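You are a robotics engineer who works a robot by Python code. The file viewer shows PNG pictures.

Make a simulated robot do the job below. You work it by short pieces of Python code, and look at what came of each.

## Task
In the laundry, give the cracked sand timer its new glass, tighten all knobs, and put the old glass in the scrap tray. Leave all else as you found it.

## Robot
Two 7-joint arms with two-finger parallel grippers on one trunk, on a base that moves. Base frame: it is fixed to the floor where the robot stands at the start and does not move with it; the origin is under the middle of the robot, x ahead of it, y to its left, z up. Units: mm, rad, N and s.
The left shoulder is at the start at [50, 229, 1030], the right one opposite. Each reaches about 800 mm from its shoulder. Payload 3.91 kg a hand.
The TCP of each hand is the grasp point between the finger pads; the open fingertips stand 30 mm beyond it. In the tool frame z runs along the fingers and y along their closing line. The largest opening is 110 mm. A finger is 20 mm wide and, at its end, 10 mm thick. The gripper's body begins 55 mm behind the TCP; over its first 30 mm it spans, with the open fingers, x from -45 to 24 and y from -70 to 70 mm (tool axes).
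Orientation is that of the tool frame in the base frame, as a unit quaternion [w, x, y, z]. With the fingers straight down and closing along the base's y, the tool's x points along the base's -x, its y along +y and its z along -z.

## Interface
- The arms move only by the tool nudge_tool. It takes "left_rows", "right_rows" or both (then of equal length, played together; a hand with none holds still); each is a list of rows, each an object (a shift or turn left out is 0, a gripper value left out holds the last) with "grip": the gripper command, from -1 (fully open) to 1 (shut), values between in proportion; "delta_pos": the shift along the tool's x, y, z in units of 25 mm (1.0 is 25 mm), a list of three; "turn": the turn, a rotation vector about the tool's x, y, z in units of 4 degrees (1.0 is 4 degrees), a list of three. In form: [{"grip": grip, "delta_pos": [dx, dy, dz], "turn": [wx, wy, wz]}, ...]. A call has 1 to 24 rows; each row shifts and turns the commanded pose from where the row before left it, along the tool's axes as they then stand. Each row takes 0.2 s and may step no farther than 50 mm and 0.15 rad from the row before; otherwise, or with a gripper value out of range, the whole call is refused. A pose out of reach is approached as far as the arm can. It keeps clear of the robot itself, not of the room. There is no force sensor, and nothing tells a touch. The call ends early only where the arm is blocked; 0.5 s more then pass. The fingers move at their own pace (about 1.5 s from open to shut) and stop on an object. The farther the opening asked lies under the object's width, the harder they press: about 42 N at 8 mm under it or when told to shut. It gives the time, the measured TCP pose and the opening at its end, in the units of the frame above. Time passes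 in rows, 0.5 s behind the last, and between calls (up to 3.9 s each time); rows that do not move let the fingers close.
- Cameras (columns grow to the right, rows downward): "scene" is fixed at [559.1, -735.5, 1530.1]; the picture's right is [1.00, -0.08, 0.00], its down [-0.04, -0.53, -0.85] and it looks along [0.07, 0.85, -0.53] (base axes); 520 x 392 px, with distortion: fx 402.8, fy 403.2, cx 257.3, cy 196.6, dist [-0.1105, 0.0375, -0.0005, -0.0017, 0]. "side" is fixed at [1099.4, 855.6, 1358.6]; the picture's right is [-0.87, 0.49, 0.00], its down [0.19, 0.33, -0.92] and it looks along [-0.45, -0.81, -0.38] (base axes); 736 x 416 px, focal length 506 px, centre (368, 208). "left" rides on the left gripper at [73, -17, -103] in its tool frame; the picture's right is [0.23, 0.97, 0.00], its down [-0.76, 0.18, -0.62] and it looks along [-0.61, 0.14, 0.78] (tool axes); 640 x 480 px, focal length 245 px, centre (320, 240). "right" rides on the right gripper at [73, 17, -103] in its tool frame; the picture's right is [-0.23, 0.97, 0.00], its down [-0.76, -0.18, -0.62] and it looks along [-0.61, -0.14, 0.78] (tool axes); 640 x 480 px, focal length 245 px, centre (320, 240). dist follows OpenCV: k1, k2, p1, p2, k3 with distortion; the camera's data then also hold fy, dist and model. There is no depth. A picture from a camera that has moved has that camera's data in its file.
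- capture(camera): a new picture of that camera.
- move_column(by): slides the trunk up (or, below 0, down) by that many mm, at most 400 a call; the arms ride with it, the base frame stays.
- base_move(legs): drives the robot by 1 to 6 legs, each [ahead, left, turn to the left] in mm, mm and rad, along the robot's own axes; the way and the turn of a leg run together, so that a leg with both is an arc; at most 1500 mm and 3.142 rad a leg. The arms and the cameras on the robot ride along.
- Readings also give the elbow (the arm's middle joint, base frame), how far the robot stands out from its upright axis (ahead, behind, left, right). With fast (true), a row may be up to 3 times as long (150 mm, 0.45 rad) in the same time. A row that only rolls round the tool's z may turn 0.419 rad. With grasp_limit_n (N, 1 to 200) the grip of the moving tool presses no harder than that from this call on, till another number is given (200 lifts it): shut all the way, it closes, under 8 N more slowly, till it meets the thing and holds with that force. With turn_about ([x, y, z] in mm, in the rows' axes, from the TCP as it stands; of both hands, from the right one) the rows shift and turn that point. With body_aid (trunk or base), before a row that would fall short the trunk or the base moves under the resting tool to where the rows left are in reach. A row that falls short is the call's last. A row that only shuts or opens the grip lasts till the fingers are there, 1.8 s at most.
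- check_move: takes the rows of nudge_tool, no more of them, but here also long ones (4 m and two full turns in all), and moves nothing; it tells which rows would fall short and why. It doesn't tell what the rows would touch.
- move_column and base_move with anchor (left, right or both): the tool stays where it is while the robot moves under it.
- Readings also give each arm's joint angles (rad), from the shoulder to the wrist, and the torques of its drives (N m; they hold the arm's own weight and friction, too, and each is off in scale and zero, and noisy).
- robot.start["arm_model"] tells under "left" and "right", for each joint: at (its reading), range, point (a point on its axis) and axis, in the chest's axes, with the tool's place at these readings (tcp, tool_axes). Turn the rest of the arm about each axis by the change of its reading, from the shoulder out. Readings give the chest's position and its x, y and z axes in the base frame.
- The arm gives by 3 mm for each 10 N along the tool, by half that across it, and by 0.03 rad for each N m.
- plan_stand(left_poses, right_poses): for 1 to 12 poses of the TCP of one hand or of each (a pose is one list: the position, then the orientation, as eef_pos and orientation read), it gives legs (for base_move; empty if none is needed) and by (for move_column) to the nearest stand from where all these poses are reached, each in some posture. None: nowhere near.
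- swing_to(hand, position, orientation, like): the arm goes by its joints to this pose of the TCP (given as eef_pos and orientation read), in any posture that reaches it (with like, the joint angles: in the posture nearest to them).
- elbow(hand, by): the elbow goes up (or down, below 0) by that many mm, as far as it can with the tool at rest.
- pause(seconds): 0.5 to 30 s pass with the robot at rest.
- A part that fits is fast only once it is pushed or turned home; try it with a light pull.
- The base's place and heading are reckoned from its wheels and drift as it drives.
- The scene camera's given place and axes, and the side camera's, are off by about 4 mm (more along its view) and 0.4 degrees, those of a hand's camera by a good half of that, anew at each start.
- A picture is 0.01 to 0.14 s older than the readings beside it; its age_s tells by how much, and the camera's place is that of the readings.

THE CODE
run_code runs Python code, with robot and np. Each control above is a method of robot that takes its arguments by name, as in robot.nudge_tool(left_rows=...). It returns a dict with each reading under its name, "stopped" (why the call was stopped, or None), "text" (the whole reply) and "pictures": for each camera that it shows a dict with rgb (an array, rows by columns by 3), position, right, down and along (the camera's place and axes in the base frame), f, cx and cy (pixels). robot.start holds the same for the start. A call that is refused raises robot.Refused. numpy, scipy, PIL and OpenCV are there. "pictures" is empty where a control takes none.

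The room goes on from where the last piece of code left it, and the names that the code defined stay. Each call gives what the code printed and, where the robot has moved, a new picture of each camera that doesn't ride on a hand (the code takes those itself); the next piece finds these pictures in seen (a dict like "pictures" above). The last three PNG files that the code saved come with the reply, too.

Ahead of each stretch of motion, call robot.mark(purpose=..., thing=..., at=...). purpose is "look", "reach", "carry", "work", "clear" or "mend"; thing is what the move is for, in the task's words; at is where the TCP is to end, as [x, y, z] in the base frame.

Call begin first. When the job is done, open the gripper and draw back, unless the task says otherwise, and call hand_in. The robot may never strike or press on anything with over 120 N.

Request:
begin()

```text
The code runs in /workdir/runs/start0.
time: 0.0
left_eef_pos: [330.8, 124.4, 1168.5]
left_orientation: [0.0, -0.001, 1.0, 0.0]
left_opening: 110.1
left_joint angles: [2.327, 0.562, -1.421, 1.644, 2.316, -2.011, 1.307]
left_joint torques: [9.6, -1.5, 3.53, -3.33, -0.06, 0.02, 0.03]
left_elbow: [246.3, 376.9, 1219.2]
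right_eef_pos: [306.5, -173.0, 1176.0]
right_orientation: [0.0, 0.0, 1.0, 0.0]
right_opening: 110.0
right_joint angles: [2.48, 0.716, -1.559, 1.73, -0.737, 2.011, -1.927]
right_joint torques: [11.98, -2.84, 4.91, -4.51, -0.02, 0.06, -0.08]
right_elbow: [200.4, -416.0, 1225.5]
trunk travel left (down, up): [-250.0, 253.0]
robot x, y, heading: [-2.2, 0.8, -0.003]
stands out: [375.0, 295.0, 442.0, 479.0]
chest position: [1.6, -1.1, 1031.7]
chest axes: [[1.0, 0.0, 0.0], [0.0, 1.0, 0.0], [0.0, 0.0, 1.0]]
at 0 s; pictures: scene, side
```

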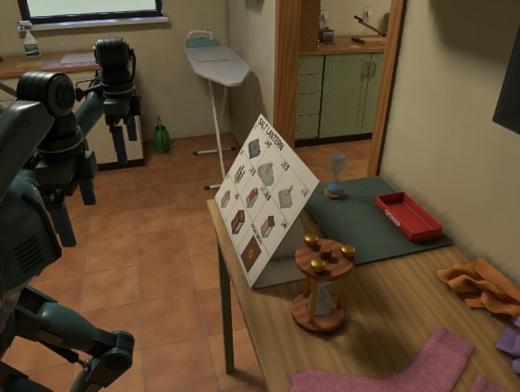

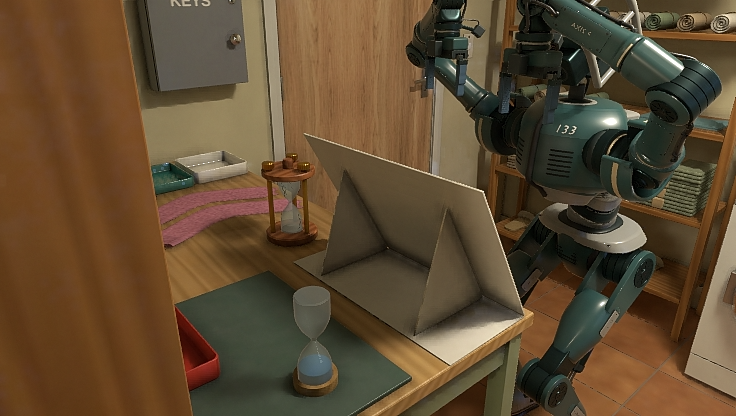

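```python
import numpy as np, cv2
from PIL import Image
print(robot.start.keys())
print(robot.start['arm_model'])
P={}
for c in ['scene','side','left','right']:
    r=robot.capture(camera=c)
    p=r['pictures'][c]
    P[c]=p
    print(c,{k:v for k,v in p.items() if k!='rgb'})
def save(p,name,s=2,box=None):
    im=Image.fromarray(p['rgb'] if isinstance(p,dict) else p)
    if box: im=im.crop(box)
    im=im.resize((int(im.width*s),int(im.height*s)),Image.LANCZOS); im.save(name)
save(P['scene'],'a.png',3)
save(P['left'],'b.png',2);save(P['right'],'c.png',2)
```

```text
dict_keys(['stopped', 'text', 'time', 'left_eef_pos', 'left_orientation', 'left_opening', 'left_joint angles', 'left_joint torques', 'left_elbow', 'right_eef_pos', 'right_orientation', 'right_opening', 'right_joint angles', 'right_joint torques', 'right_elbow', 'trunk travel left (down, up)', 'robot x, y, heading', 'stands out', 'chest position', 'chest axes', 'pictures', 'arm_model'])
{'left': {'at': [2.32652, 0.56182, -1.42122, 1.6448, 2.31623, -2.0101, 1.30812], 'range': [[-1.15192, 2.96706], [-0.40143, 2.56563], [-2.56563, 2.56563], [0.03491, 2.51327], [-2.86234, 2.86234], [-2.00713, 2.00713], [-3.00197, 3.00197]], 'point': [[50.0, 164.6, 0.0], [50.0, 229.0, 0.0], [107.3, 278.5, 54.0], [246.6, 377.4, 189.3], [281.8, 302.9, 242.4], [329.7, 124.6, 329.2], [329.7, 124.6, 274.2]], 'axis': [[0.0, -1.0, 0.0], [-0.6858, 0.0, 0.7278], [-0.6159, -0.5328, -0.5803], [0.7359, -0.1261, -0.6652], [-0.2349, 0.8739, -0.4255], [-0.9658, -0.2594, 0.0003], [0.0002, 0.0004, 1.0]], 'slides': [False, False, False, False, False, False, False], 'tcp': [329.7, 124.6, 139.2], 'tool_axes': [[-1.0, 0.0003, 0.0002], [0.0003, 1.0, -0.0004], [-0.0002, -0.0004, -1.0]]}, 'right': {'at': [2.48011, 0.71646, -1.55893, 1.72892, -0.73688, 2.00992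, -1.92772], 'range': [[-1.15192, 2.96706], [-0.40143, 2.56563], [-2.56563, 2.56563], [0.03491, 2.51327], [-2.86234, 2.86234], [-2.00713, 2.00713], [-3.00197, 3.00197]], 'point': [[50.0, -164.6, 0.0], [50.0, -229.0, 0.0], [93.1, -290.1, 55.3], [201.5, -417.5, 195.0], [242.2, -346.7, 249.2], [306.7, -173.6, 336.0], [306.7, -173.6, 281.0]], 'axis': [[0.0, -1.0, 0.0], [0.7891, 0.0, -0.6142], [0.4632, -0.6567, 0.5951], [-0.7939, -0.0089, 0.608], [0.3161, 0.8482, 0.4251], [-0.937, 0.3493, -0.0002], [0.0002, -0.0001, -1.0]], 'slides': [False, False, False, False, False, False, False], 'tcp': [306.7, -173.7, 146.0], 'tool_axes': [[-1.0, -0.0001, -0.0002], [-0.0001, 1.0, -0.0001], [0.0002, -0.0001, -1.0]]}}
scene {'position': array([ 559.1, -735.5, 1530.1]), 'right': array([ 0.9965, -0.0839,  0.    ]), 'down': array([-0.0445, -0.5277, -0.8483]), 'along': array([ 0.0712,  0.8453, -0.5296]), 'f': 402.8, 'cx': 257.3, 'cy': 196.6, 'fy': 403.2, 'dist': array([-0.1105,  0.0375, -0.0005, -0.0017,  0.    ]), 'model': 'radial', 'age_s': 0.128}
side {'position': array([1099.4,  855.6, 1358.6]), 'right': array([-0.8715,  0.4904,  0.    ]), 'down': array([ 0.1864,  0.3313, -0.9249]), 'along': array([-0.4536, -0.8061, -0.3801]), 'f': 505.7, 'cx': 368.0, 'cy': 208.0, 'age_s': 0.113}
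left {'position': array([ 255.8,  109.5, 1272.5]), 'right': array([-0.2268,  0.9739, -0.0011]), 'down': array([0.7623, 0.1782, 0.6222]), 'along': array([ 0.6062,  0.1403, -0.7829]), 'f': 245.0, 'cx': 320.0, 'cy': 240.0, 'age_s': 0.112}
right {'position': array([ 232.8, -156.4, 1278.8]), 'right': array([2.263e-01, 9.741e-01, 5.000e-04]), 'down': array([ 0.7622, -0.1775,  0.6225]), 'along': array([ 0.6064, -0.1404, -0.7826]), 'f': 245.0, 'cx': 320.0, 'cy': 240.0, 'age_s': 0.12}
at 0 s; pictures: a.png, b.png, c.png
```

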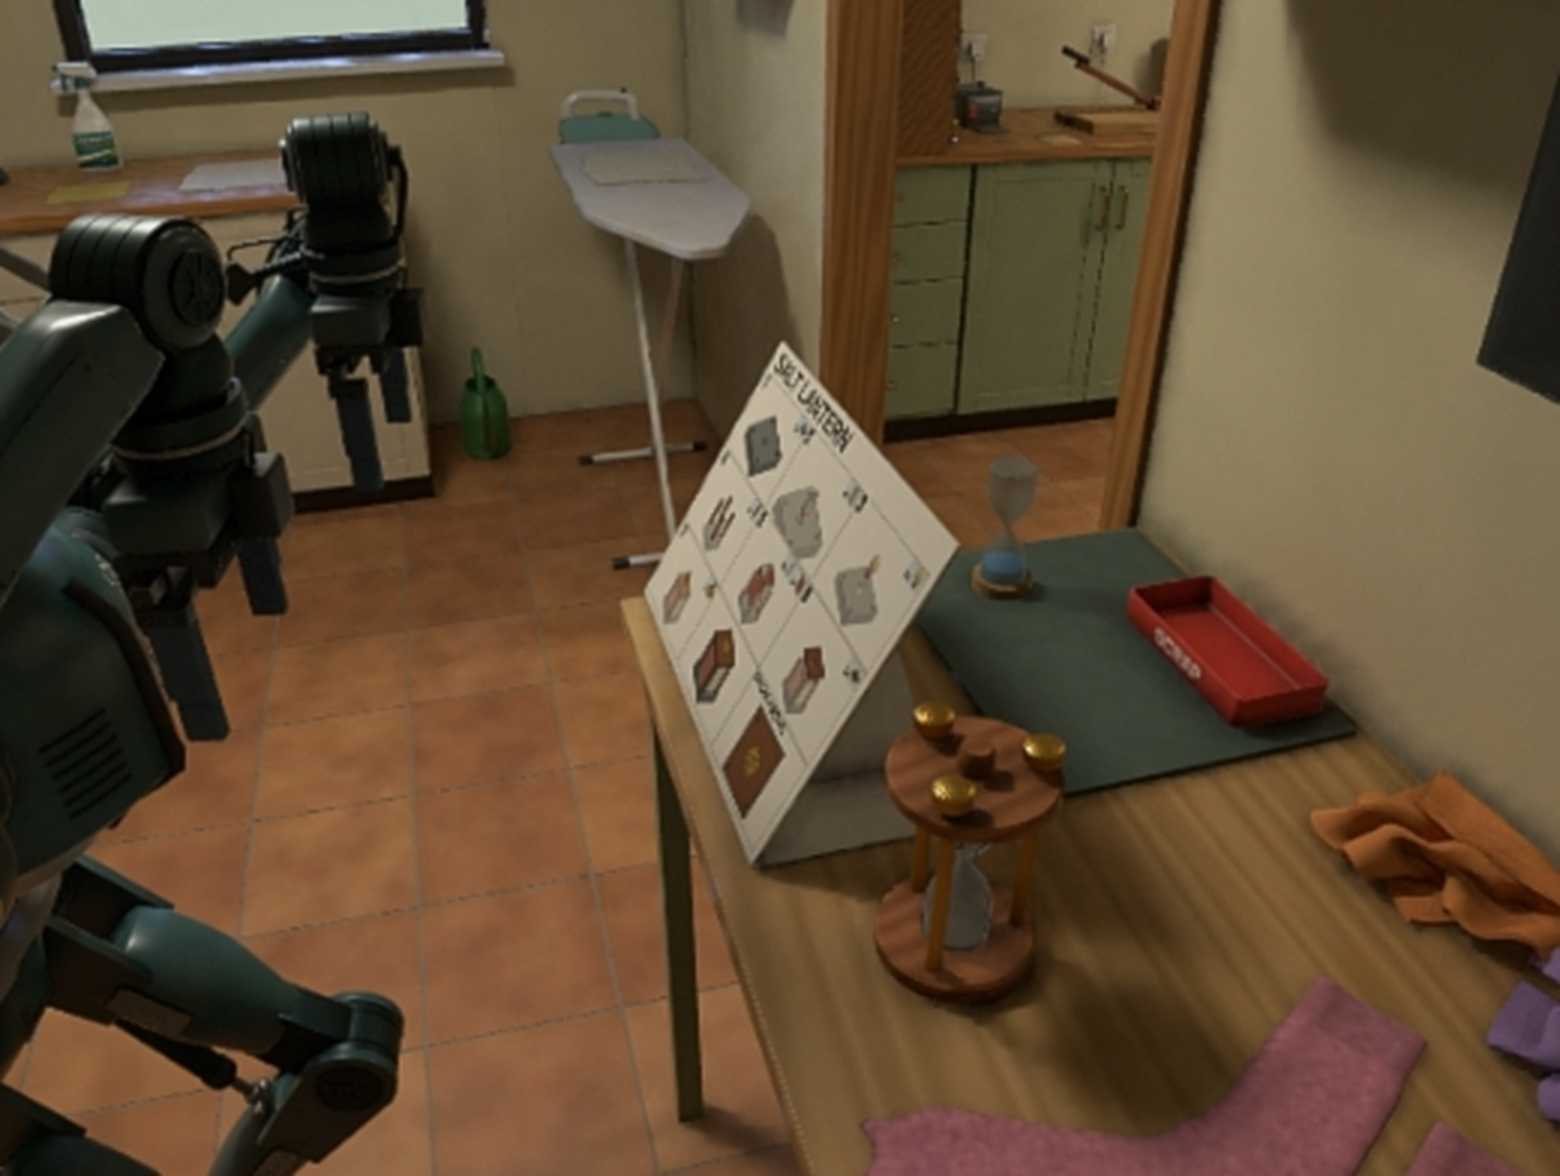

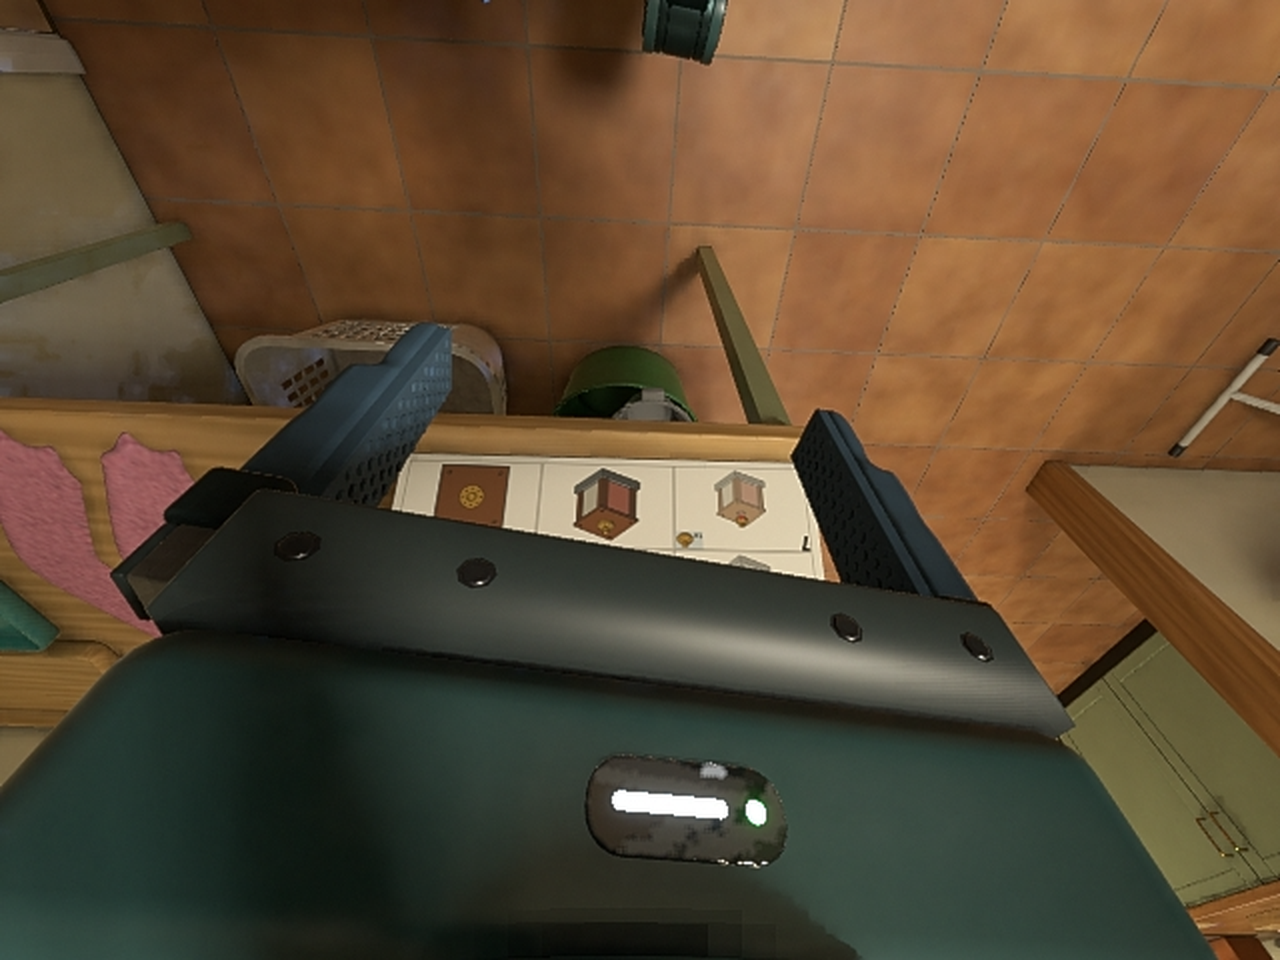

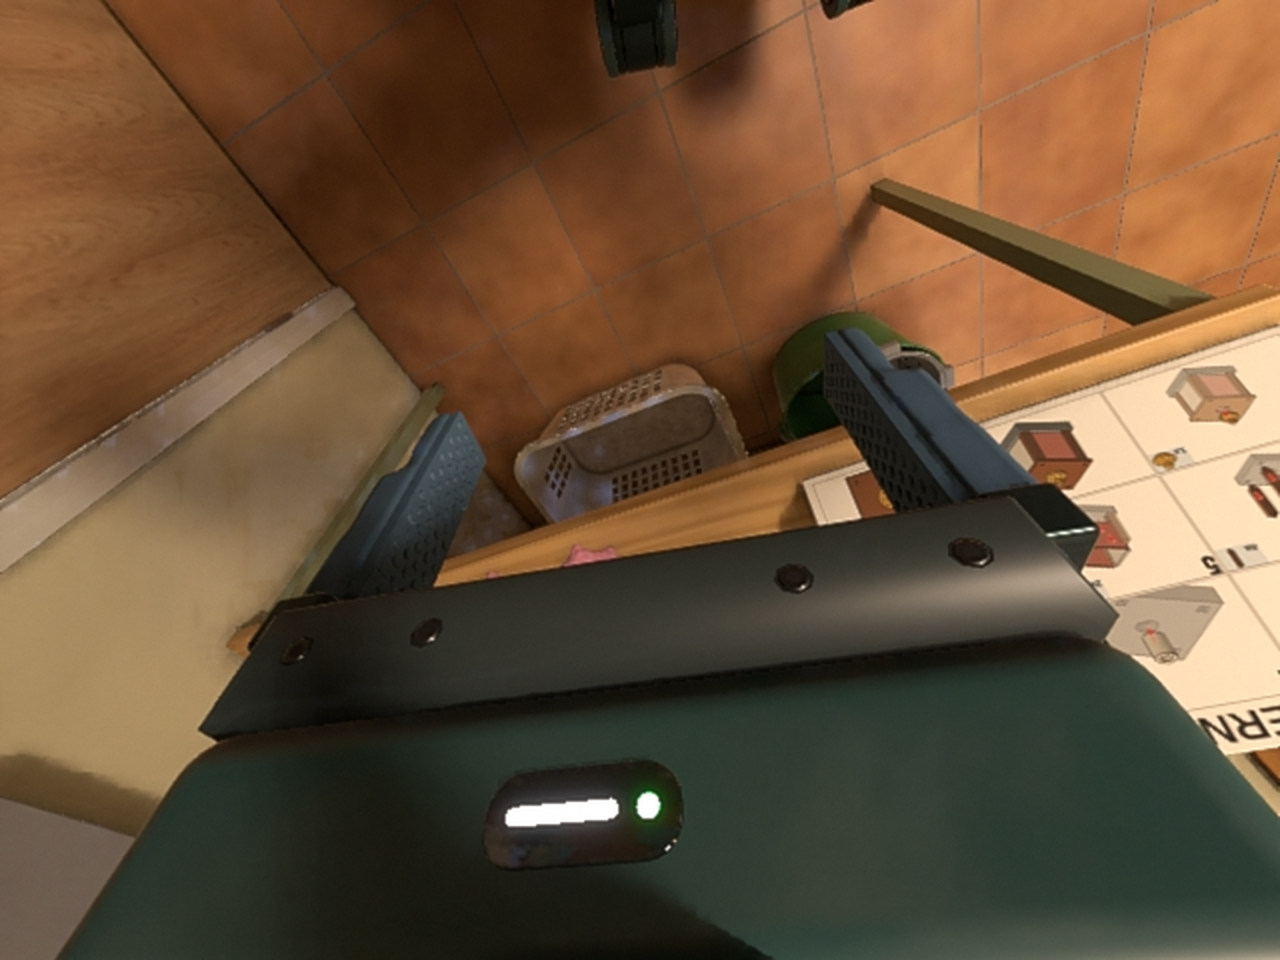

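```python
def avg(c,n=8):
    ims=[];
    for i in range(n):
        p=robot.capture(camera=c)['pictures'][c]; ims.append(p['rgb'].astype(float))
    q=dict(p); q['rgb']=np.clip(np.mean(ims,0),0,255).astype(np.uint8); return q
S=avg('scene');D=avg('side')
save(S,'a.png',10,(275,220,375,345))
save(D,'b.png',10,(245,140,335,260))
save(D,'c.png',3,(140,130,560,416))
```

```text
at 0 s; pictures: a.png, b.png, c.png
```

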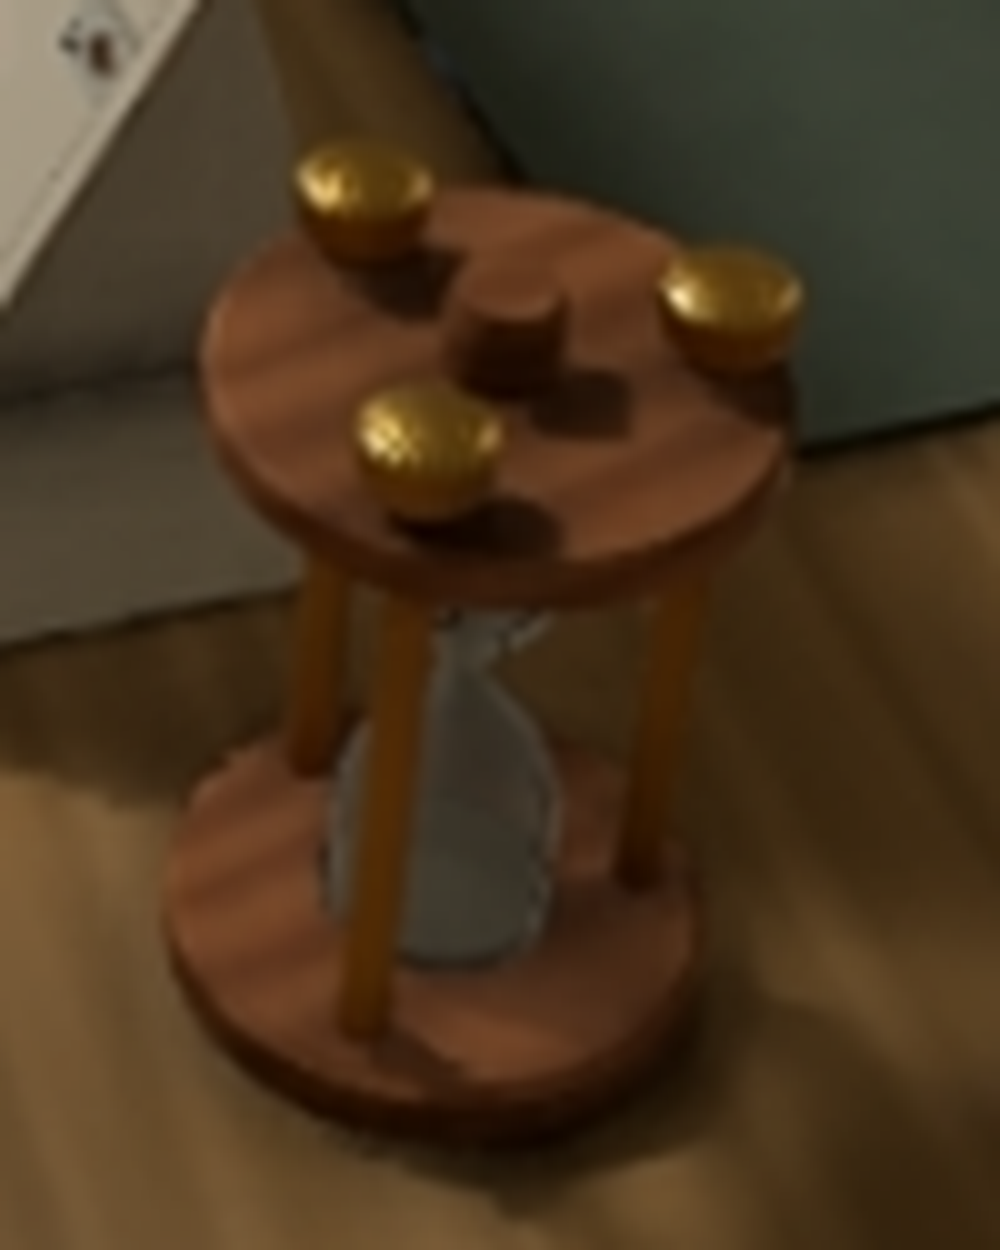

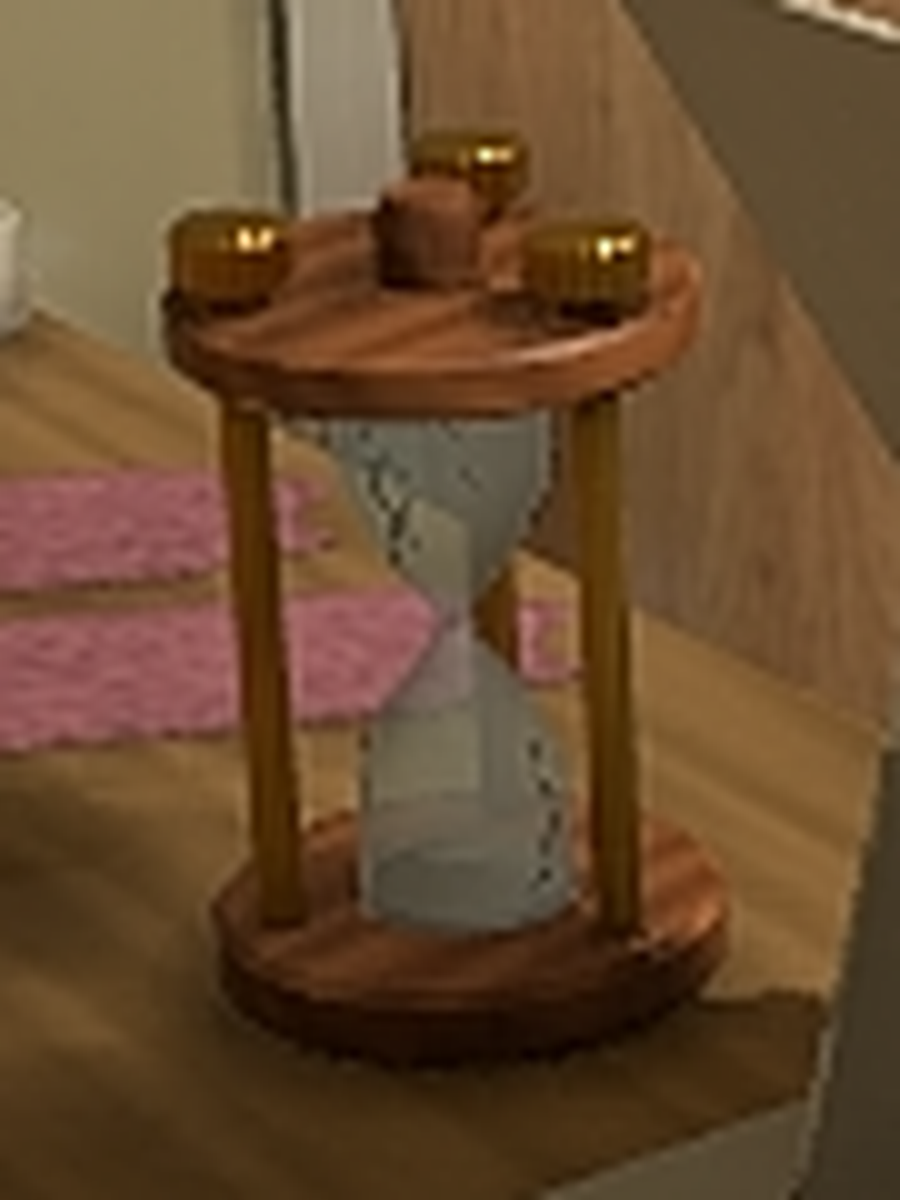

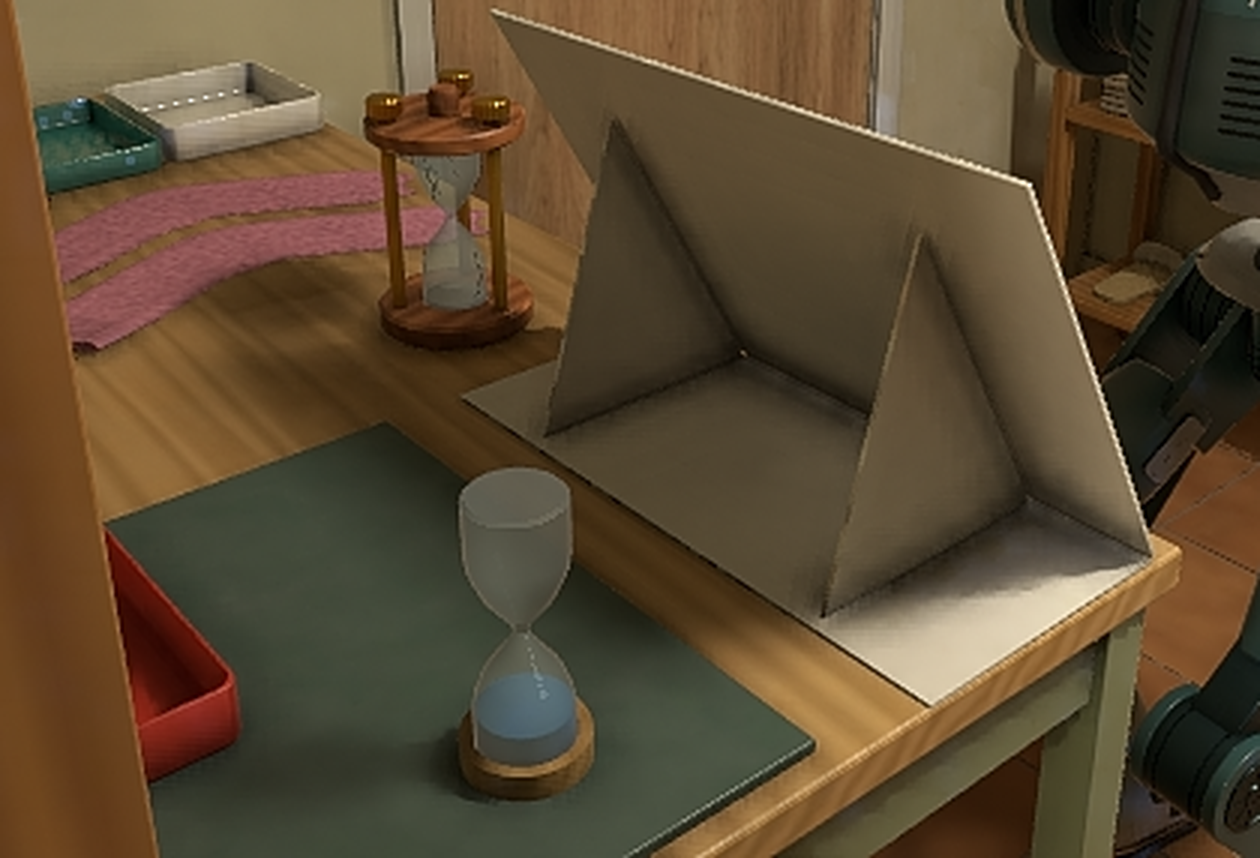

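```python
def ray(p,u,v):
    fx=p['f'];fy=p.get('fy',fx)
    if 'dist' in p and p['dist'] is not None:
        K=np.array([[fx,0,p['cx']],[0,fy,p['cy']],[0,0,1]])
        x,y=cv2.undistortPoints(np.array([[[u,v]]],float),K,np.array(p['dist']))[0,0]
    else: x,y=(u-p['cx'])/fx,(v-p['cy'])/fy
    d=np.array(p['right'])*x+np.array(p['down'])*y+np.array(p['along'])
    return np.array(p['position'],float),d/np.linalg.norm(d)
def proj(p,X):
    X=np.atleast_2d(np.array(X,float))-p['position']
    x=X@p['right']/(X@p['along']);y=X@p['down']/(X@p['along'])
    if 'dist' in p:
        k1,k2,p1,p2,k3=p['dist'];r2=x*x+y*y;R=1+k1*r2+k2*r2*r2+k3*r2**3
        x,y=x*R+2*p1*x*y+p2*(r2+2*x*x),y*R+p1*(r2+2*y*y)+2*p2*x*y
    return np.stack([x*p['f']+p['cx'],y*p.get('fy',p['f'])+p['cy']],1)
def tri(*obs):
    A=np.zeros((3,3));b=np.zeros(3);R=[]
    for p,u,v in obs:
        o,d=ray(p,u,v);M=np.eye(3)-np.outer(d,d);A+=M;b+=M@o;R.append((o,M))
    X=np.linalg.solve(A,b)
    return X.round(1),[round(float(np.linalg.norm(M@(X-o))),1) for o,M in R]
def onz(p,u,v,z):
    o,d=ray(p,u,v);return (o+d*(z-o[2])/d[2]).round(1)
def a(u,v):return (S,275+u/10,220+v/10)
def b(u,v):return (D,245+u/10,140+v/10)
print('knob far(+y)',tri(a(364,180),b(588,232)))
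print('knob +x',tri(a(732,285),b(230,225)))
print('knob near',tri(a(430,422),b(468,143)))
print('handle top',tri(a(512,290),b(428,192)))
print('plate top c',tri(a(502,375),b(432,288)))
print('base top c',tri(a(435,912),b(470,908)))
print('waist',tri(a(465,665),b(455,620)))
def c(u,v):return (D,140+u/3,130+v/3)
def s3(u,v):return (S,u/3,v/3)
print('new top',tri(s3(1013,467),c(515,497)))
print('new waist',tri(s3(1008,528),c(521,628)))
print('mat corner',tri(s3(925,603),c(815,742)))
print('card top corner near',tri(s3(958,546),c(494,11)))
print('card top corner far',tri(s3(783,343),c(1030,186)))
print('card bottom far',tri(s3(644,595),c(1152,556)))
print('table corner',tri(s3(622,601),c(1181,545)))
save(S,'a.png',7,(300,140,470,270))
save(D,'b.png',8,(270,275,360,410))
```

```text
knob far(+y) (array([ 716.2, -111.2, 1037.4]), [3.7, 3.7])
knob +x (array([ 780.7, -152.3, 1038.3]), [3.2, 3.2])
knob near (array([ 714.2, -185. , 1038.2]), [3.5, 3.5])
handle top (array([ 737.2, -150.4, 1039.4]), [3.7, 3.7])
plate top c (array([ 737.6, -150. , 1017.7]), [3.5, 3.5])
base top c (array([ 737.2, -151.7,  867.8]), [3.5, 3.5])
waist (array([ 737.3, -149.9,  939.7]), [3.7, 3.7])
new top (array([886.9, 321.8, 999.9]), [2.7, 2.7])
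new waist (array([887.9, 321.6, 930.7]), [3.6, 3.6])
mat corner (array([784.4, 357.2, 837.1]), [35.4, 35.4])
card top corner near (array([ 741.9,  -35. , 1121. ]), [3.7, 3.7])
card top corner far (array([ 659.8,  378.9, 1118.4]), [5.8, 5.8])
card bottom far (array([511.4, 347.4, 856.2]), [5.1, 5.1])
table corner (array([487. , 344.8, 852.9]), [6.7, 6.7])
at 0 s; pictures: a.png, b.png
```

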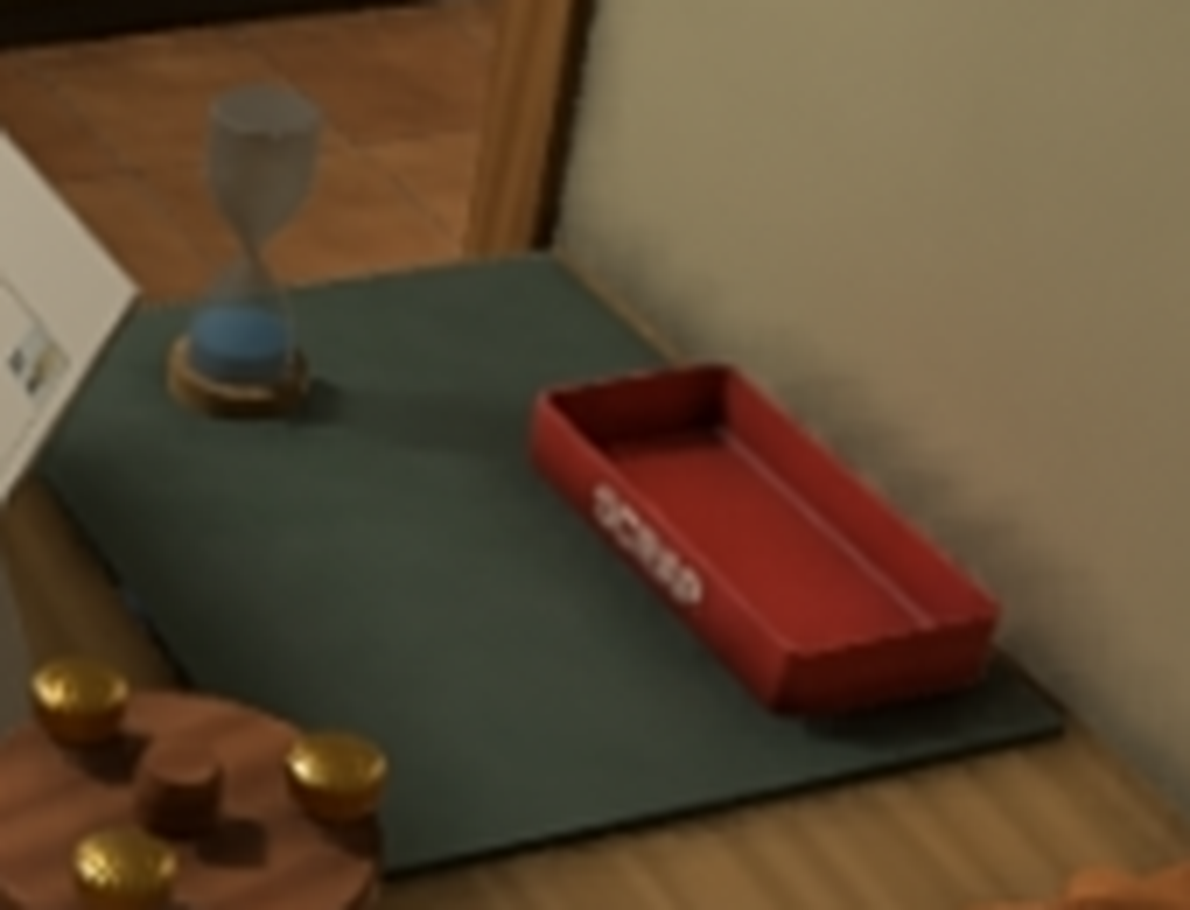

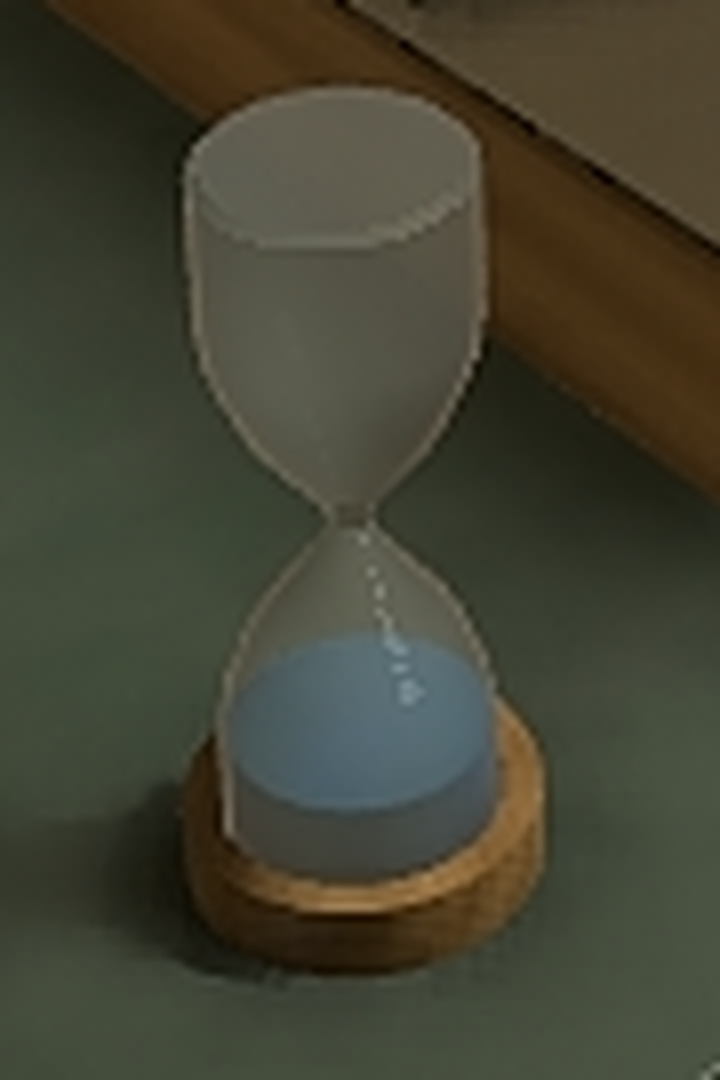

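```python
L=P['left'];R=P['right']
def t7(u,v):return (S,300+u/7,140+v/7)
zt=853
print('tray rim',[onz(*t7(*x),zt+38) for x in [(540,392),(728,366),(1000,608),(788,656)]])
print('tray bottom',[onz(*t7(*x),zt+4) for x in [(533,462),(778,715),(985,682)]])
print('tray corner tri',tri(t7(540,392),c(232,672)), tri(t7(533,462),c(238,738)))
print('mat',[onz(*t7(*x),zt+4) for x in [(550,253),(1063,722)]],onz(*c(386,421),zt+4),onz(*c(815,742),zt+4))
print('card base',[onz(*c(*x),zt+2) for x in [(461,398),(930,705),(1152,556)]],onz(*s3(757,866),zt+2),onz(*s3(644,595),zt+2))
print('table edge',[onz(*s3(*x),zt) for x in [(622,601),(720,905),(805,1170)]])
print('table edge L',[onz(L,u/2,v/2,zt) for u,v in [(0,400),(270,407),(500,416),(795,427)]])
print('wall line',[onz(*s3(*x),zt) for x in [(1140,527),(1360,735),(1445,775)]])
print('leg foot',onz(*s3(690,1118),0),onz(L,705/2,248/2,0),onz(R,878/2,187/2,0))
print('leg2 foot',onz(L,186/2,232/2,0),onz(R,437/2,388/2,0))
print('knee L',tri((D,545,385),(L,342,10)), 'knee R',tri(s3(360,1060),(R,318,10)))
print('bucket',[onz(L,u/2,v/2,0) for u,v in [(625,347),(575,370)]],[onz(L,u/2,v/2,280) for u,v in [(625,388)]])
print('basket',[onz(L,u/2,v/2,0) for u,v in [(330,322),(430,322)]],[onz(L,u/2,v/2,300) for u,v in [(240,345),(500,345)]])
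print('socks',[onz(*s3(*x),zt) for x in [(865,1125),(930,1105),(1200,1140),(1325,980),(1428,1043)]])
print('orange',[onz(*s3(*x),zt) for x in [(1312,820),(1400,915),(1540,955)]])
print('right wall',[onz(L,u/2,v/2,0) for u,v in [(45,5),(90,75),(235,375)]],[onz(R,u/2,v/2,0) for u,v in [(100,0),(335,285)]])
print('door',[onz(L,u/2,v/2,0) for u,v in [(1030,490),(1050,462)]])
save(D,'a.png',2.2)
```

```text
tray rim [array([1008. ,  257.4,  891. ]), array([1100.2,  271.4,  891. ]), array([1138.1,   86.1,  891. ]), array([1040.3,   64.7,  891. ])]
tray bottom [array([1009.1,  253.8,  857. ]), array([1046.4,   71.2,  857. ]), array([1139.1,   82.9,  857. ])]
tray corner tri (array([1001.1,  245.7,  898.5]), [1.5, 1.5]) (array([1003.5,  247. ,  861.7]), [2.3, 2.3])
mat [array([1081.2,  437. ,  857. ]), array([1158.7,   55.4,  857. ])] [836.  -19.1 857. ] [760.2 380.9 857. ]
card base [array([779.1, -28. , 855. ]), array([694.1, 384.8, 855. ]), array([502.8, 344.9, 855. ])] [604.5 -59.8 855. ] [515.4 343.  855. ]
table edge [array([492.4, 336.4, 853. ]), array([573.9, -96.3, 853. ]), array([ 614.7, -318.6,  853. ])]
table edge L [array([ 625.4, -442. ,  853. ]), array([ 574.2, -188.6,  853. ]), array([533.3,  31.2, 853. ]), array([478.7, 321.1, 853. ])]
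wall line [array([1090.6,  446.9,  853. ]), array([1162.4,   51.9,  853. ]), array([1212.3,   -9.4,  853. ])]
leg foot [529.9 301.7   0. ] [509.9 328.1   0. ] [521.4 329.7   0. ]
leg2 foot [ 755.3 -879.3    0. ] [ 758.1 -882.2    0. ]
knee L (array([169.7, 152.5, 410. ]), [6.4, 6.4]) knee R (array([ 235.7, -132.6,  722.9]), [50.6, 50.6])
bucket [array([798.9, 192.6,   0. ]), array([897.5,  69.6,   0. ])] [array([774.3, 194.5, 280. ])]
basket [array([ 908.2, -581. ,    0. ]), array([ 848.1, -323.5,    0. ])] [array([ 848.8, -608.4,  300. ]), array([725.7, -81.2, 300. ])]
socks [array([ 655.4, -291. ,  853. ]), array([ 698.8, -280.6,  853. ]), array([ 862.8, -324.1,  853. ]), array([1000. , -211.9,  853. ]), array([1047.1, -272.8,  853. ])]
orange [array([1065.9,  -50.8,  853. ]), array([1086.9, -159.5,  853. ]), array([1173.8, -210.2,  853. ])]
right wall [array([  386.9, -1007.1,     0. ]), array([ 482.3, -970.7,    0. ]), array([1132.1, -867.6,    0. ])] [array([ -124.9, -1111.2,     0. ]), array([ 434.1, -995.3,    0. ])]
door [array([ 984. , 1626.2,    0. ]), array([ 868.5, 1606. ,    0. ])]
at 0 s; pictures: a.png
```

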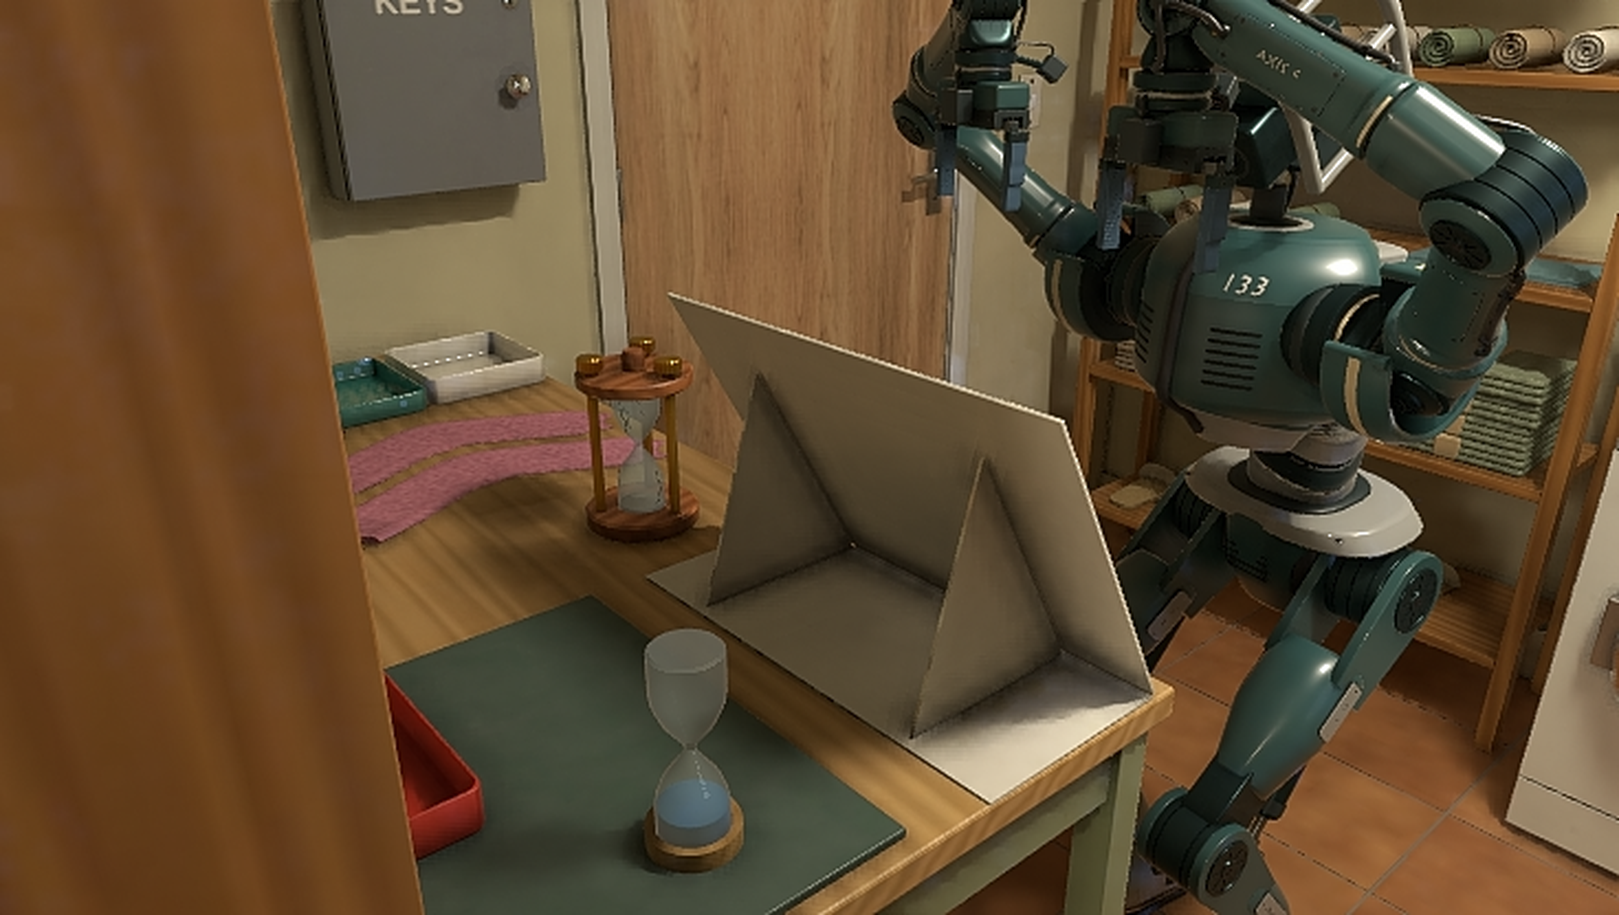

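```python
from scipy.spatial.transform import Rotation as Rot, Slerp
from scipy.optimize import least_squares
AM=robot.start['arm_model']
def fk(h,q):
    m=AM[h];Rm=np.eye(3);t=np.zeros(3);pts=[]
    for i in range(7):
        p=np.array(m['point'][i]);ax=np.array(m['axis'][i]);ax=ax/np.linalg.norm(ax)
        pts.append(Rm@p+t)
        Ri=Rot.from_rotvec(ax*(q[i]-m['at'][i])).as_matrix()
        t=Rm@(p-Ri@p)+t;Rm=Rm@Ri
    return Rm@np.array(m['tcp'])+t,Rm@np.array(m['tool_axes']).T,np.array(pts)
for h in ['left','right']:
    p,Rm,pts=fk(h,AM[h]['at']);print(np.linalg.norm(pts[3]-pts[1]),np.linalg.norm(pts[5]-pts[3]))
    for q in [np.zeros(7)]:
        p,Rm,pts=fk(h,q);print(h,p.round(),Rm.round(2),pts.round())
    d=[np.linalg.norm(np.subtract(*fk(h,[0,0,0,e,0,0,0])[2][[5,1]])) for e in [0.035,.2,.4,.6,1,1.5,2,2.5]];print(np.round(d))
TH=np.radians(11.2);e1=np.array([np.cos(TH),np.sin(TH),0]);e2=np.array([-np.sin(TH),np.cos(TH),0]);ez=np.array([0,0,1.])
def W(n,t,z):return e1*n+e2*t+ez*z
def NT(X):return np.array([np.dot(X,e1),np.dot(X,e2),X[2]]).round(1)
def ony(p,u,v,y):
    o,d=ray(p,u,v);return (o+d*(y-o[1])/d[1]).round(1)
def onn(p,u,v,n):
    o,d=ray(p,u,v);return NT(o+d*(n-o@e1)/(d@e1))
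print('chest front',ony(*s3(185,760),0),ony(*s3(150,620),0))
print('knee R',ony(*s3(402,1020),-150),'hip',ony(*s3(45,900),-150))
print('tv',onn(*s3(1480,360),1130),onn(*s3(1480,360),1080))
print('waist plate',[ony(D,u/2.2,v/2.2,y) for u,v,y in [(1185,475,-60),(1422,525,100),(1410,590,170),(1143,830,150),(1140,270,-40)]])
r=robot.check_move(left_rows=[{'delta_pos':[-4,0,0]}]);print(r)
```

```text
310.6583493164154 300.6417469347861
left [  50.  229. -800.] [[-1.  0.  0.]
 [ 0.  1.  0.]
 [-0.  0. -1.]] [[  50.  165.    0.]
 [  50.  229.    0.]
 [  50.  229.  -93.]
 [  70.  229. -310.]
 [  50.  229. -406.]
 [  50.  229. -610.]
 [  50.  229. -665.]]
[611. 611. 606. 595. 554. 474. 363. 230.]
310.65978175489664 300.72454173213066
right [  50. -229. -800.] [[-1.  0.  0.]
 [ 0.  1.  0.]
 [-0.  0. -1.]] [[  50. -165.    0.]
 [  50. -229.    0.]
 [  50. -229.  -93.]
 [  70. -229. -310.]
 [  50. -229. -406.]
 [  50. -229. -610.]
 [  50. -229. -665.]]
[611. 611. 606. 595. 555. 474. 363. 231.]
chest front [167.8   0.  938.5] [ 176.2    0.  1067.1]
knee R [ 337.9 -150.   807.6] hip [ 121.7 -150.   944.5]
tv [1130.  -194.  1222.2] [1080.  -237.9 1243.5]
waist plate [array([ 26.3, -60. , 790.1]), array([-250.5,  100. ,  720.1]), array([-132.1,  170. ,  689.2]), array([259.8, 150. , 471. ]), array([ 169.4,  -40. , 1078.4])]
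{'stopped': None, 'text': 'every row is in reach', 'every row is in reach': '', 'pictures': {}}
at 0 s; pictures: scene, side
```

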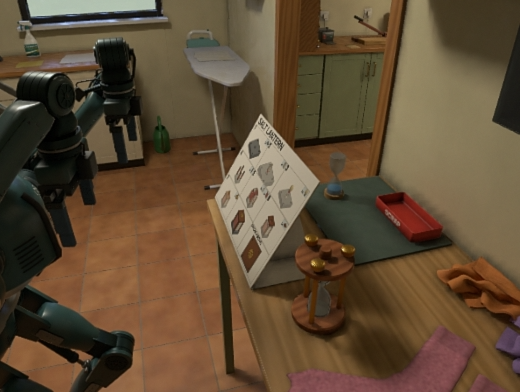

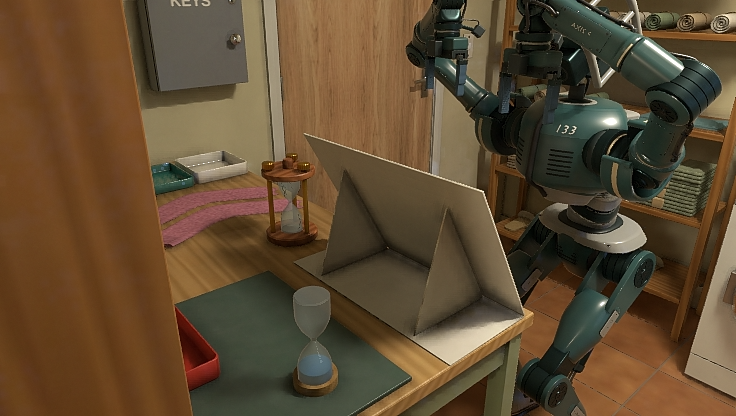

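```python
def Rdown(a):  # fingers down, tool x at heading a (table frame, deg)
    a=np.radians(a);x=e1*np.cos(a)+e2*np.sin(a);z=-ez;return np.stack([x,np.cross(z,x),z],1)
def Rside(head,tilt): # tool z at heading (table frame), tilted down, camera up
    a=np.radians(head);t=np.radians(tilt);hdir=e1*np.cos(a)+e2*np.sin(a)
    z=hdir*np.cos(t)-ez*np.sin(t);x=hdir*np.sin(t)+ez*np.cos(t);return np.stack([x,np.cross(z,x),z],1)
card=np.array([W(569+152*s,t,856+265*s) for s in np.linspace(0,1,20) for t in np.linspace(-178,243,30)])
def segd(A,B,Q):
    d=B-A;s=np.clip((Q-A)@d/(d@d),0,1);return np.linalg.norm(Q-A-s[:,None]*d,axis=1).min()
def swivel(h,st,X,Rm):
    nb,tb,yaw,zs=st;a=TH+np.radians(yaw);Rb=Rot.from_euler('z',a).as_matrix();C=W(nb,tb,zs)
    Sh=C+Rb@np.array([50,229 if h=='left' else -229,0]);Wr=X-Rm[:,2]*190
    d=np.linalg.norm(Wr-Sh)
    if d>608: return 'far %d'%d
    u=(Wr-Sh)/d;l=(d*d+310.7**2-300.7**2)/(2*d);r=np.sqrt(310.7**2-l*l)
    up=ez-u*u[2];up/=np.linalg.norm(up);out=np.cross(up,u)*(1 if h=='left' else -1)
    s='d%d '%d
    for ph in [0,30,60,90,120]:
        E=Sh+u*l+r*(up*np.cos(np.radians(ph))+out*np.sin(np.radians(ph)))
        cl=min(segd(Sh,E,card)-55,segd(E,Wr,card)-45,np.linalg.norm(card-E,axis=1).min()-65)
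        s+=' %d:c%d/w%d'%(ph,cl,np.degrees(np.arccos((Wr-E)@Rm[:,2]/300.7)))
    return s
for st in [(320,-310,-15,1280),(320,-340,-20,1280),(320,-380,-25,1280),(330,-350,-15,1280),(320,-520,0,1280)]:
    print(st)
    for nm,X in [('knobA',W(691,-282,1052)),('knobC',W(675,-354,1052)),('park',W(835,-330,887)),('park2',W(900,-330,887)),('glasspark',W(880,-250,1000)),('parkfront',W(590,-290,887)),('new',W(933,144,1005))]:
        print('  ',nm,swivel('left',st,X,Rdown(180)))
    print('   R',swivel('right',st,W(710,-345,935),Rside(106,15)))
```

```text
(320, -310, -15, 1280)
   knobA d321  0:c117/w23 30:c117/w36 60:c113/w60 90:c74/w86 120:c-25/w111
   knobC d355  0:c173/w28 30:c172/w39 60:c147/w61 90:c74/w86 120:c-40/w110
   park d509  0:c100/w32 30:c74/w39 60:c39/w54 90:c-9/w70 120:c-43/w85
   park2 d562  0:c96/w45 30:c74/w49 60:c45/w58 90:c-9/w70 120:c-41/w81
   glasspark d484  0:c132/w40 30:c126/w47 60:c111/w63 90:c47/w81 120:c-30/w99
   parkfront d320  0:c99/w9 30:c91/w26 60:c37/w49 90:c-12/w71 120:c-10/w90
   new d568  0:c133/w59 30:c119/w62 60:c93/w71 90:c57/w82 120:c19/w92
   R d540  0:c301/w82 30:c313/w70 60:c313/w64 90:c313/w65 120:c313/w74
(320, -340, -20, 1280)
   knobA d285  0:c117/w18 30:c117/w33 60:c114/w59 90:c74/w86 120:c-25/w112
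   knobC d314  0:c173/w22 30:c173/w36 60:c149/w60 90:c75/w86 120:c-50/w111
   park d477  0:c114/w25 30:c87/w34 60:c49/w52 90:c-9/w70 120:c-45/w87
   park2 d532  0:c121/w37 30:c96/w43 60:c62/w55 90:c-7/w70 120:c-52/w84
   glasspark d456  0:c137/w36 30:c130/w44 60:c114/w61 90:c47/w81 120:c-32/w100
   parkfront d289  0:c99/w17 30:c88/w29 60:c30/w50 90:c-14/w71 120:c-2/w90
   new d571  0:c133/w60 30:c119/w63 60:c93/w71 90:c58/w82 120:c20/w92
   R d559  0:c304/w82 30:c313/w72 60:c313/w66 90:c313/w67 120:c313/w74
(320, -380, -25, 1280)
   knobA d248  0:c117/w13 30:c117/w31 60:c115/w58 90:c77/w86 120:c-7/w113
   knobC d269  0:c173/w16 30:c173/w32 60:c151/w59 90:c75/w86 120:c-48/w113
   park d445  0:c126/w18 30:c98/w30 60:c55/w50 90:c-10/w70 120:c-42/w88
   park2 d501  0:c142/w30 30:c114/w37 60:c72/w53 90:c-7/w70 120:c-56/w86
   glasspark d431  0:c140/w31 30:c133/w40 60:c115/w60 90:c48/w81 120:c-26/w101
   parkfront d258  0:c99/w28 30:c79/w36 60:c22/w53 90:c-11/w72 120:c30/w88
   new d585  0:c125/w64 30:c112/w67 60:c89/w73 90:c59/w82 120:c27/w90
   R d580  0:c308/w82 30:c313/w74 60:c313/w69 90:c313/w69 120:c313/w74
(330, -350, -15, 1280)
   knobA d292  0:c117/w19 30:c117/w34 60:c114/w59 90:c74/w86 120:c-18/w112
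   knobC d320  0:c173/w23 30:c173/w36 60:c149/w60 90:c74/w86 120:c-43/w111
   park d484  0:c112/w26 30:c85/w35 60:c46/w52 90:c-9/w70 120:c-40/w87
   park2 d538  0:c117/w39 30:c92/w44 60:c57/w56 90:c-9/w70 120:c-46/w83
   glasspark d464  0:c136/w37 30:c129/w44 60:c113/w61 90:c48/w81 120:c-27/w100
   parkfront d293  0:c99/w16 30:c88/w29 60:c32/w50 90:c-12/w71 120:c4/w90
   new d578  0:c128/w62 30:c115/w65 60:c90/w72 90:c58/w82 120:c23/w91
   R d535  0:c305/w80 30:c313/w67 60:c313/w59 90:c313/w60 120:c313/w68
(320, -520, 0, 1280)
   knobA d323  0:c117/w23 30:c117/w36 60:c117/w60 90:c103/w86 120:c80/w111
   knobC d313  0:c173/w22 30:c173/w36 60:c160/w60 90:c116/w86 120:c77/w111
   park d508  0:c119/w32 30:c85/w39 60:c37/w53 90:c-1/w70 120:c5/w85
   park2 d568  0:c123/w47 30:c91/w50 60:c51/w59 90:c17/w70 120:c21/w80
   glasspark d519  0:c130/w47 30:c116/w52 60:c89/w65 90:c49/w81 120:c3/w96
   parkfront d299  0:c99/w15 30:c92/w28 60:c85/w50 90:c87/w71 120:c95/w90
   new far 716
   R d540  0:c313/w70 30:c313/w56 60:c313/w45 90:c313/w41 120:c313/w48
at 0 s; pictures: none, as the robot has not moved
```

```python
tgt=W(322,-345,0);hd=TH+np.radians(-17)
d=tgt[:2]-np.array([-2.2,0.8]);turn=hd+0.003
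a_=-0.003+turn/2
leg=[d[0]*np.cos(a_)+d[1]*np.sin(a_),-d[0]*np.sin(a_)+d[1]*np.cos(a_),turn];print(leg)
robot.mark(purpose='reach',thing='sand timer',at=[725,-185,1415])
r=robot.move_column(by=245);print(r['text'])
r=robot.base_move(legs=[[float(x) for x in leg]]);print(r['text'])
ST=r
L=avg('left',4);R=avg('right',4)
save(L,'a.png',2);save(R,'b.png',2)
```

```text
[np.float64(398.96845059850455), np.float64(-256.25131832691807), np.float64(-0.09822909661567114)]
time: 3.3
left_eef_pos: [329.7, 124.5, 1412.6]
left_orientation: [0.0, -0.001, 1.0, 0.0]
left_opening: 110.1
left_joint angles: [2.328, 0.562, -1.424, 1.644, 2.318, -2.009, 1.307]
left_joint torques: [9.98, -1.41, 3.7, -3.86, 0.02, -0.1, 0.03]
left_elbow: [247.2, 377.3, 1463.4]
right_eef_pos: [306.4, -173.0, 1419.5]
right_orientation: [0.0, 0.0, 1.0, 0.0]
right_opening: 110.0
right_joint angles: [2.482, 0.716, -1.56, 1.728, -0.735, 2.009, -1.929]
right_joint torques: [11.94, -2.99, 5.13, -5.24, 0.04, 0.19, -0.08]
right_elbow: [200.4, -418.0, 1468.5]
trunk travel left (down, up): [-495.0, 8.0]
robot x, y, heading: [-2.2, 0.8, -0.003]
stands out: [374.0, 295.0, 442.0, 479.0]
chest position: [-0.4, 0.9, 1274.0]
chest axes: [[1.0, 0.0, 0.0002], [0.0, 1.0, 0.0], [-0.0002, 0.0, 1.0]]
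time: 6.3
left_eef_pos: [727.1, -188.5, 1415.5]
left_orientation: [0.0, 0.05, 0.999, -0.001]
left_opening: 110.1
left_joint angles: [2.33, 0.559, -1.422, 1.639, 2.32, -2.012, 1.306]
left_joint torques: [9.56, -1.32, 3.57, -3.05, -0.11, 0.11, 0.05]
left_elbow: [667.9, 68.7, 1465.3]
right_eef_pos: [674.6, -482.8, 1421.2]
right_orientation: [0.001, 0.049, 0.999, 0.0]
right_opening: 110.0
right_joint angles: [2.484, 0.714, -1.559, 1.721, -0.735, 2.014, -1.93]
right_joint torques: [12.1, -3.06, 4.87, -4.55, -0.08, 0.07, -0.09]
right_elbow: [545.3, -716.1, 1469.6]
trunk travel left (down, up): [-493.0, 10.0]
robot x, y, heading: [383.9, -282.2, -0.101]
stands out: [373.0, 295.0, 442.0, 477.0]
chest position: [386.5, -279.2, 1273.0]
chest axes: [[0.995, -0.1003, 0.001], [0.1003, 0.995, -0.0008], [-0.0009, 0.0009, 1.0]]
at 6 s; pictures: scene, side, a.png, b.png
```

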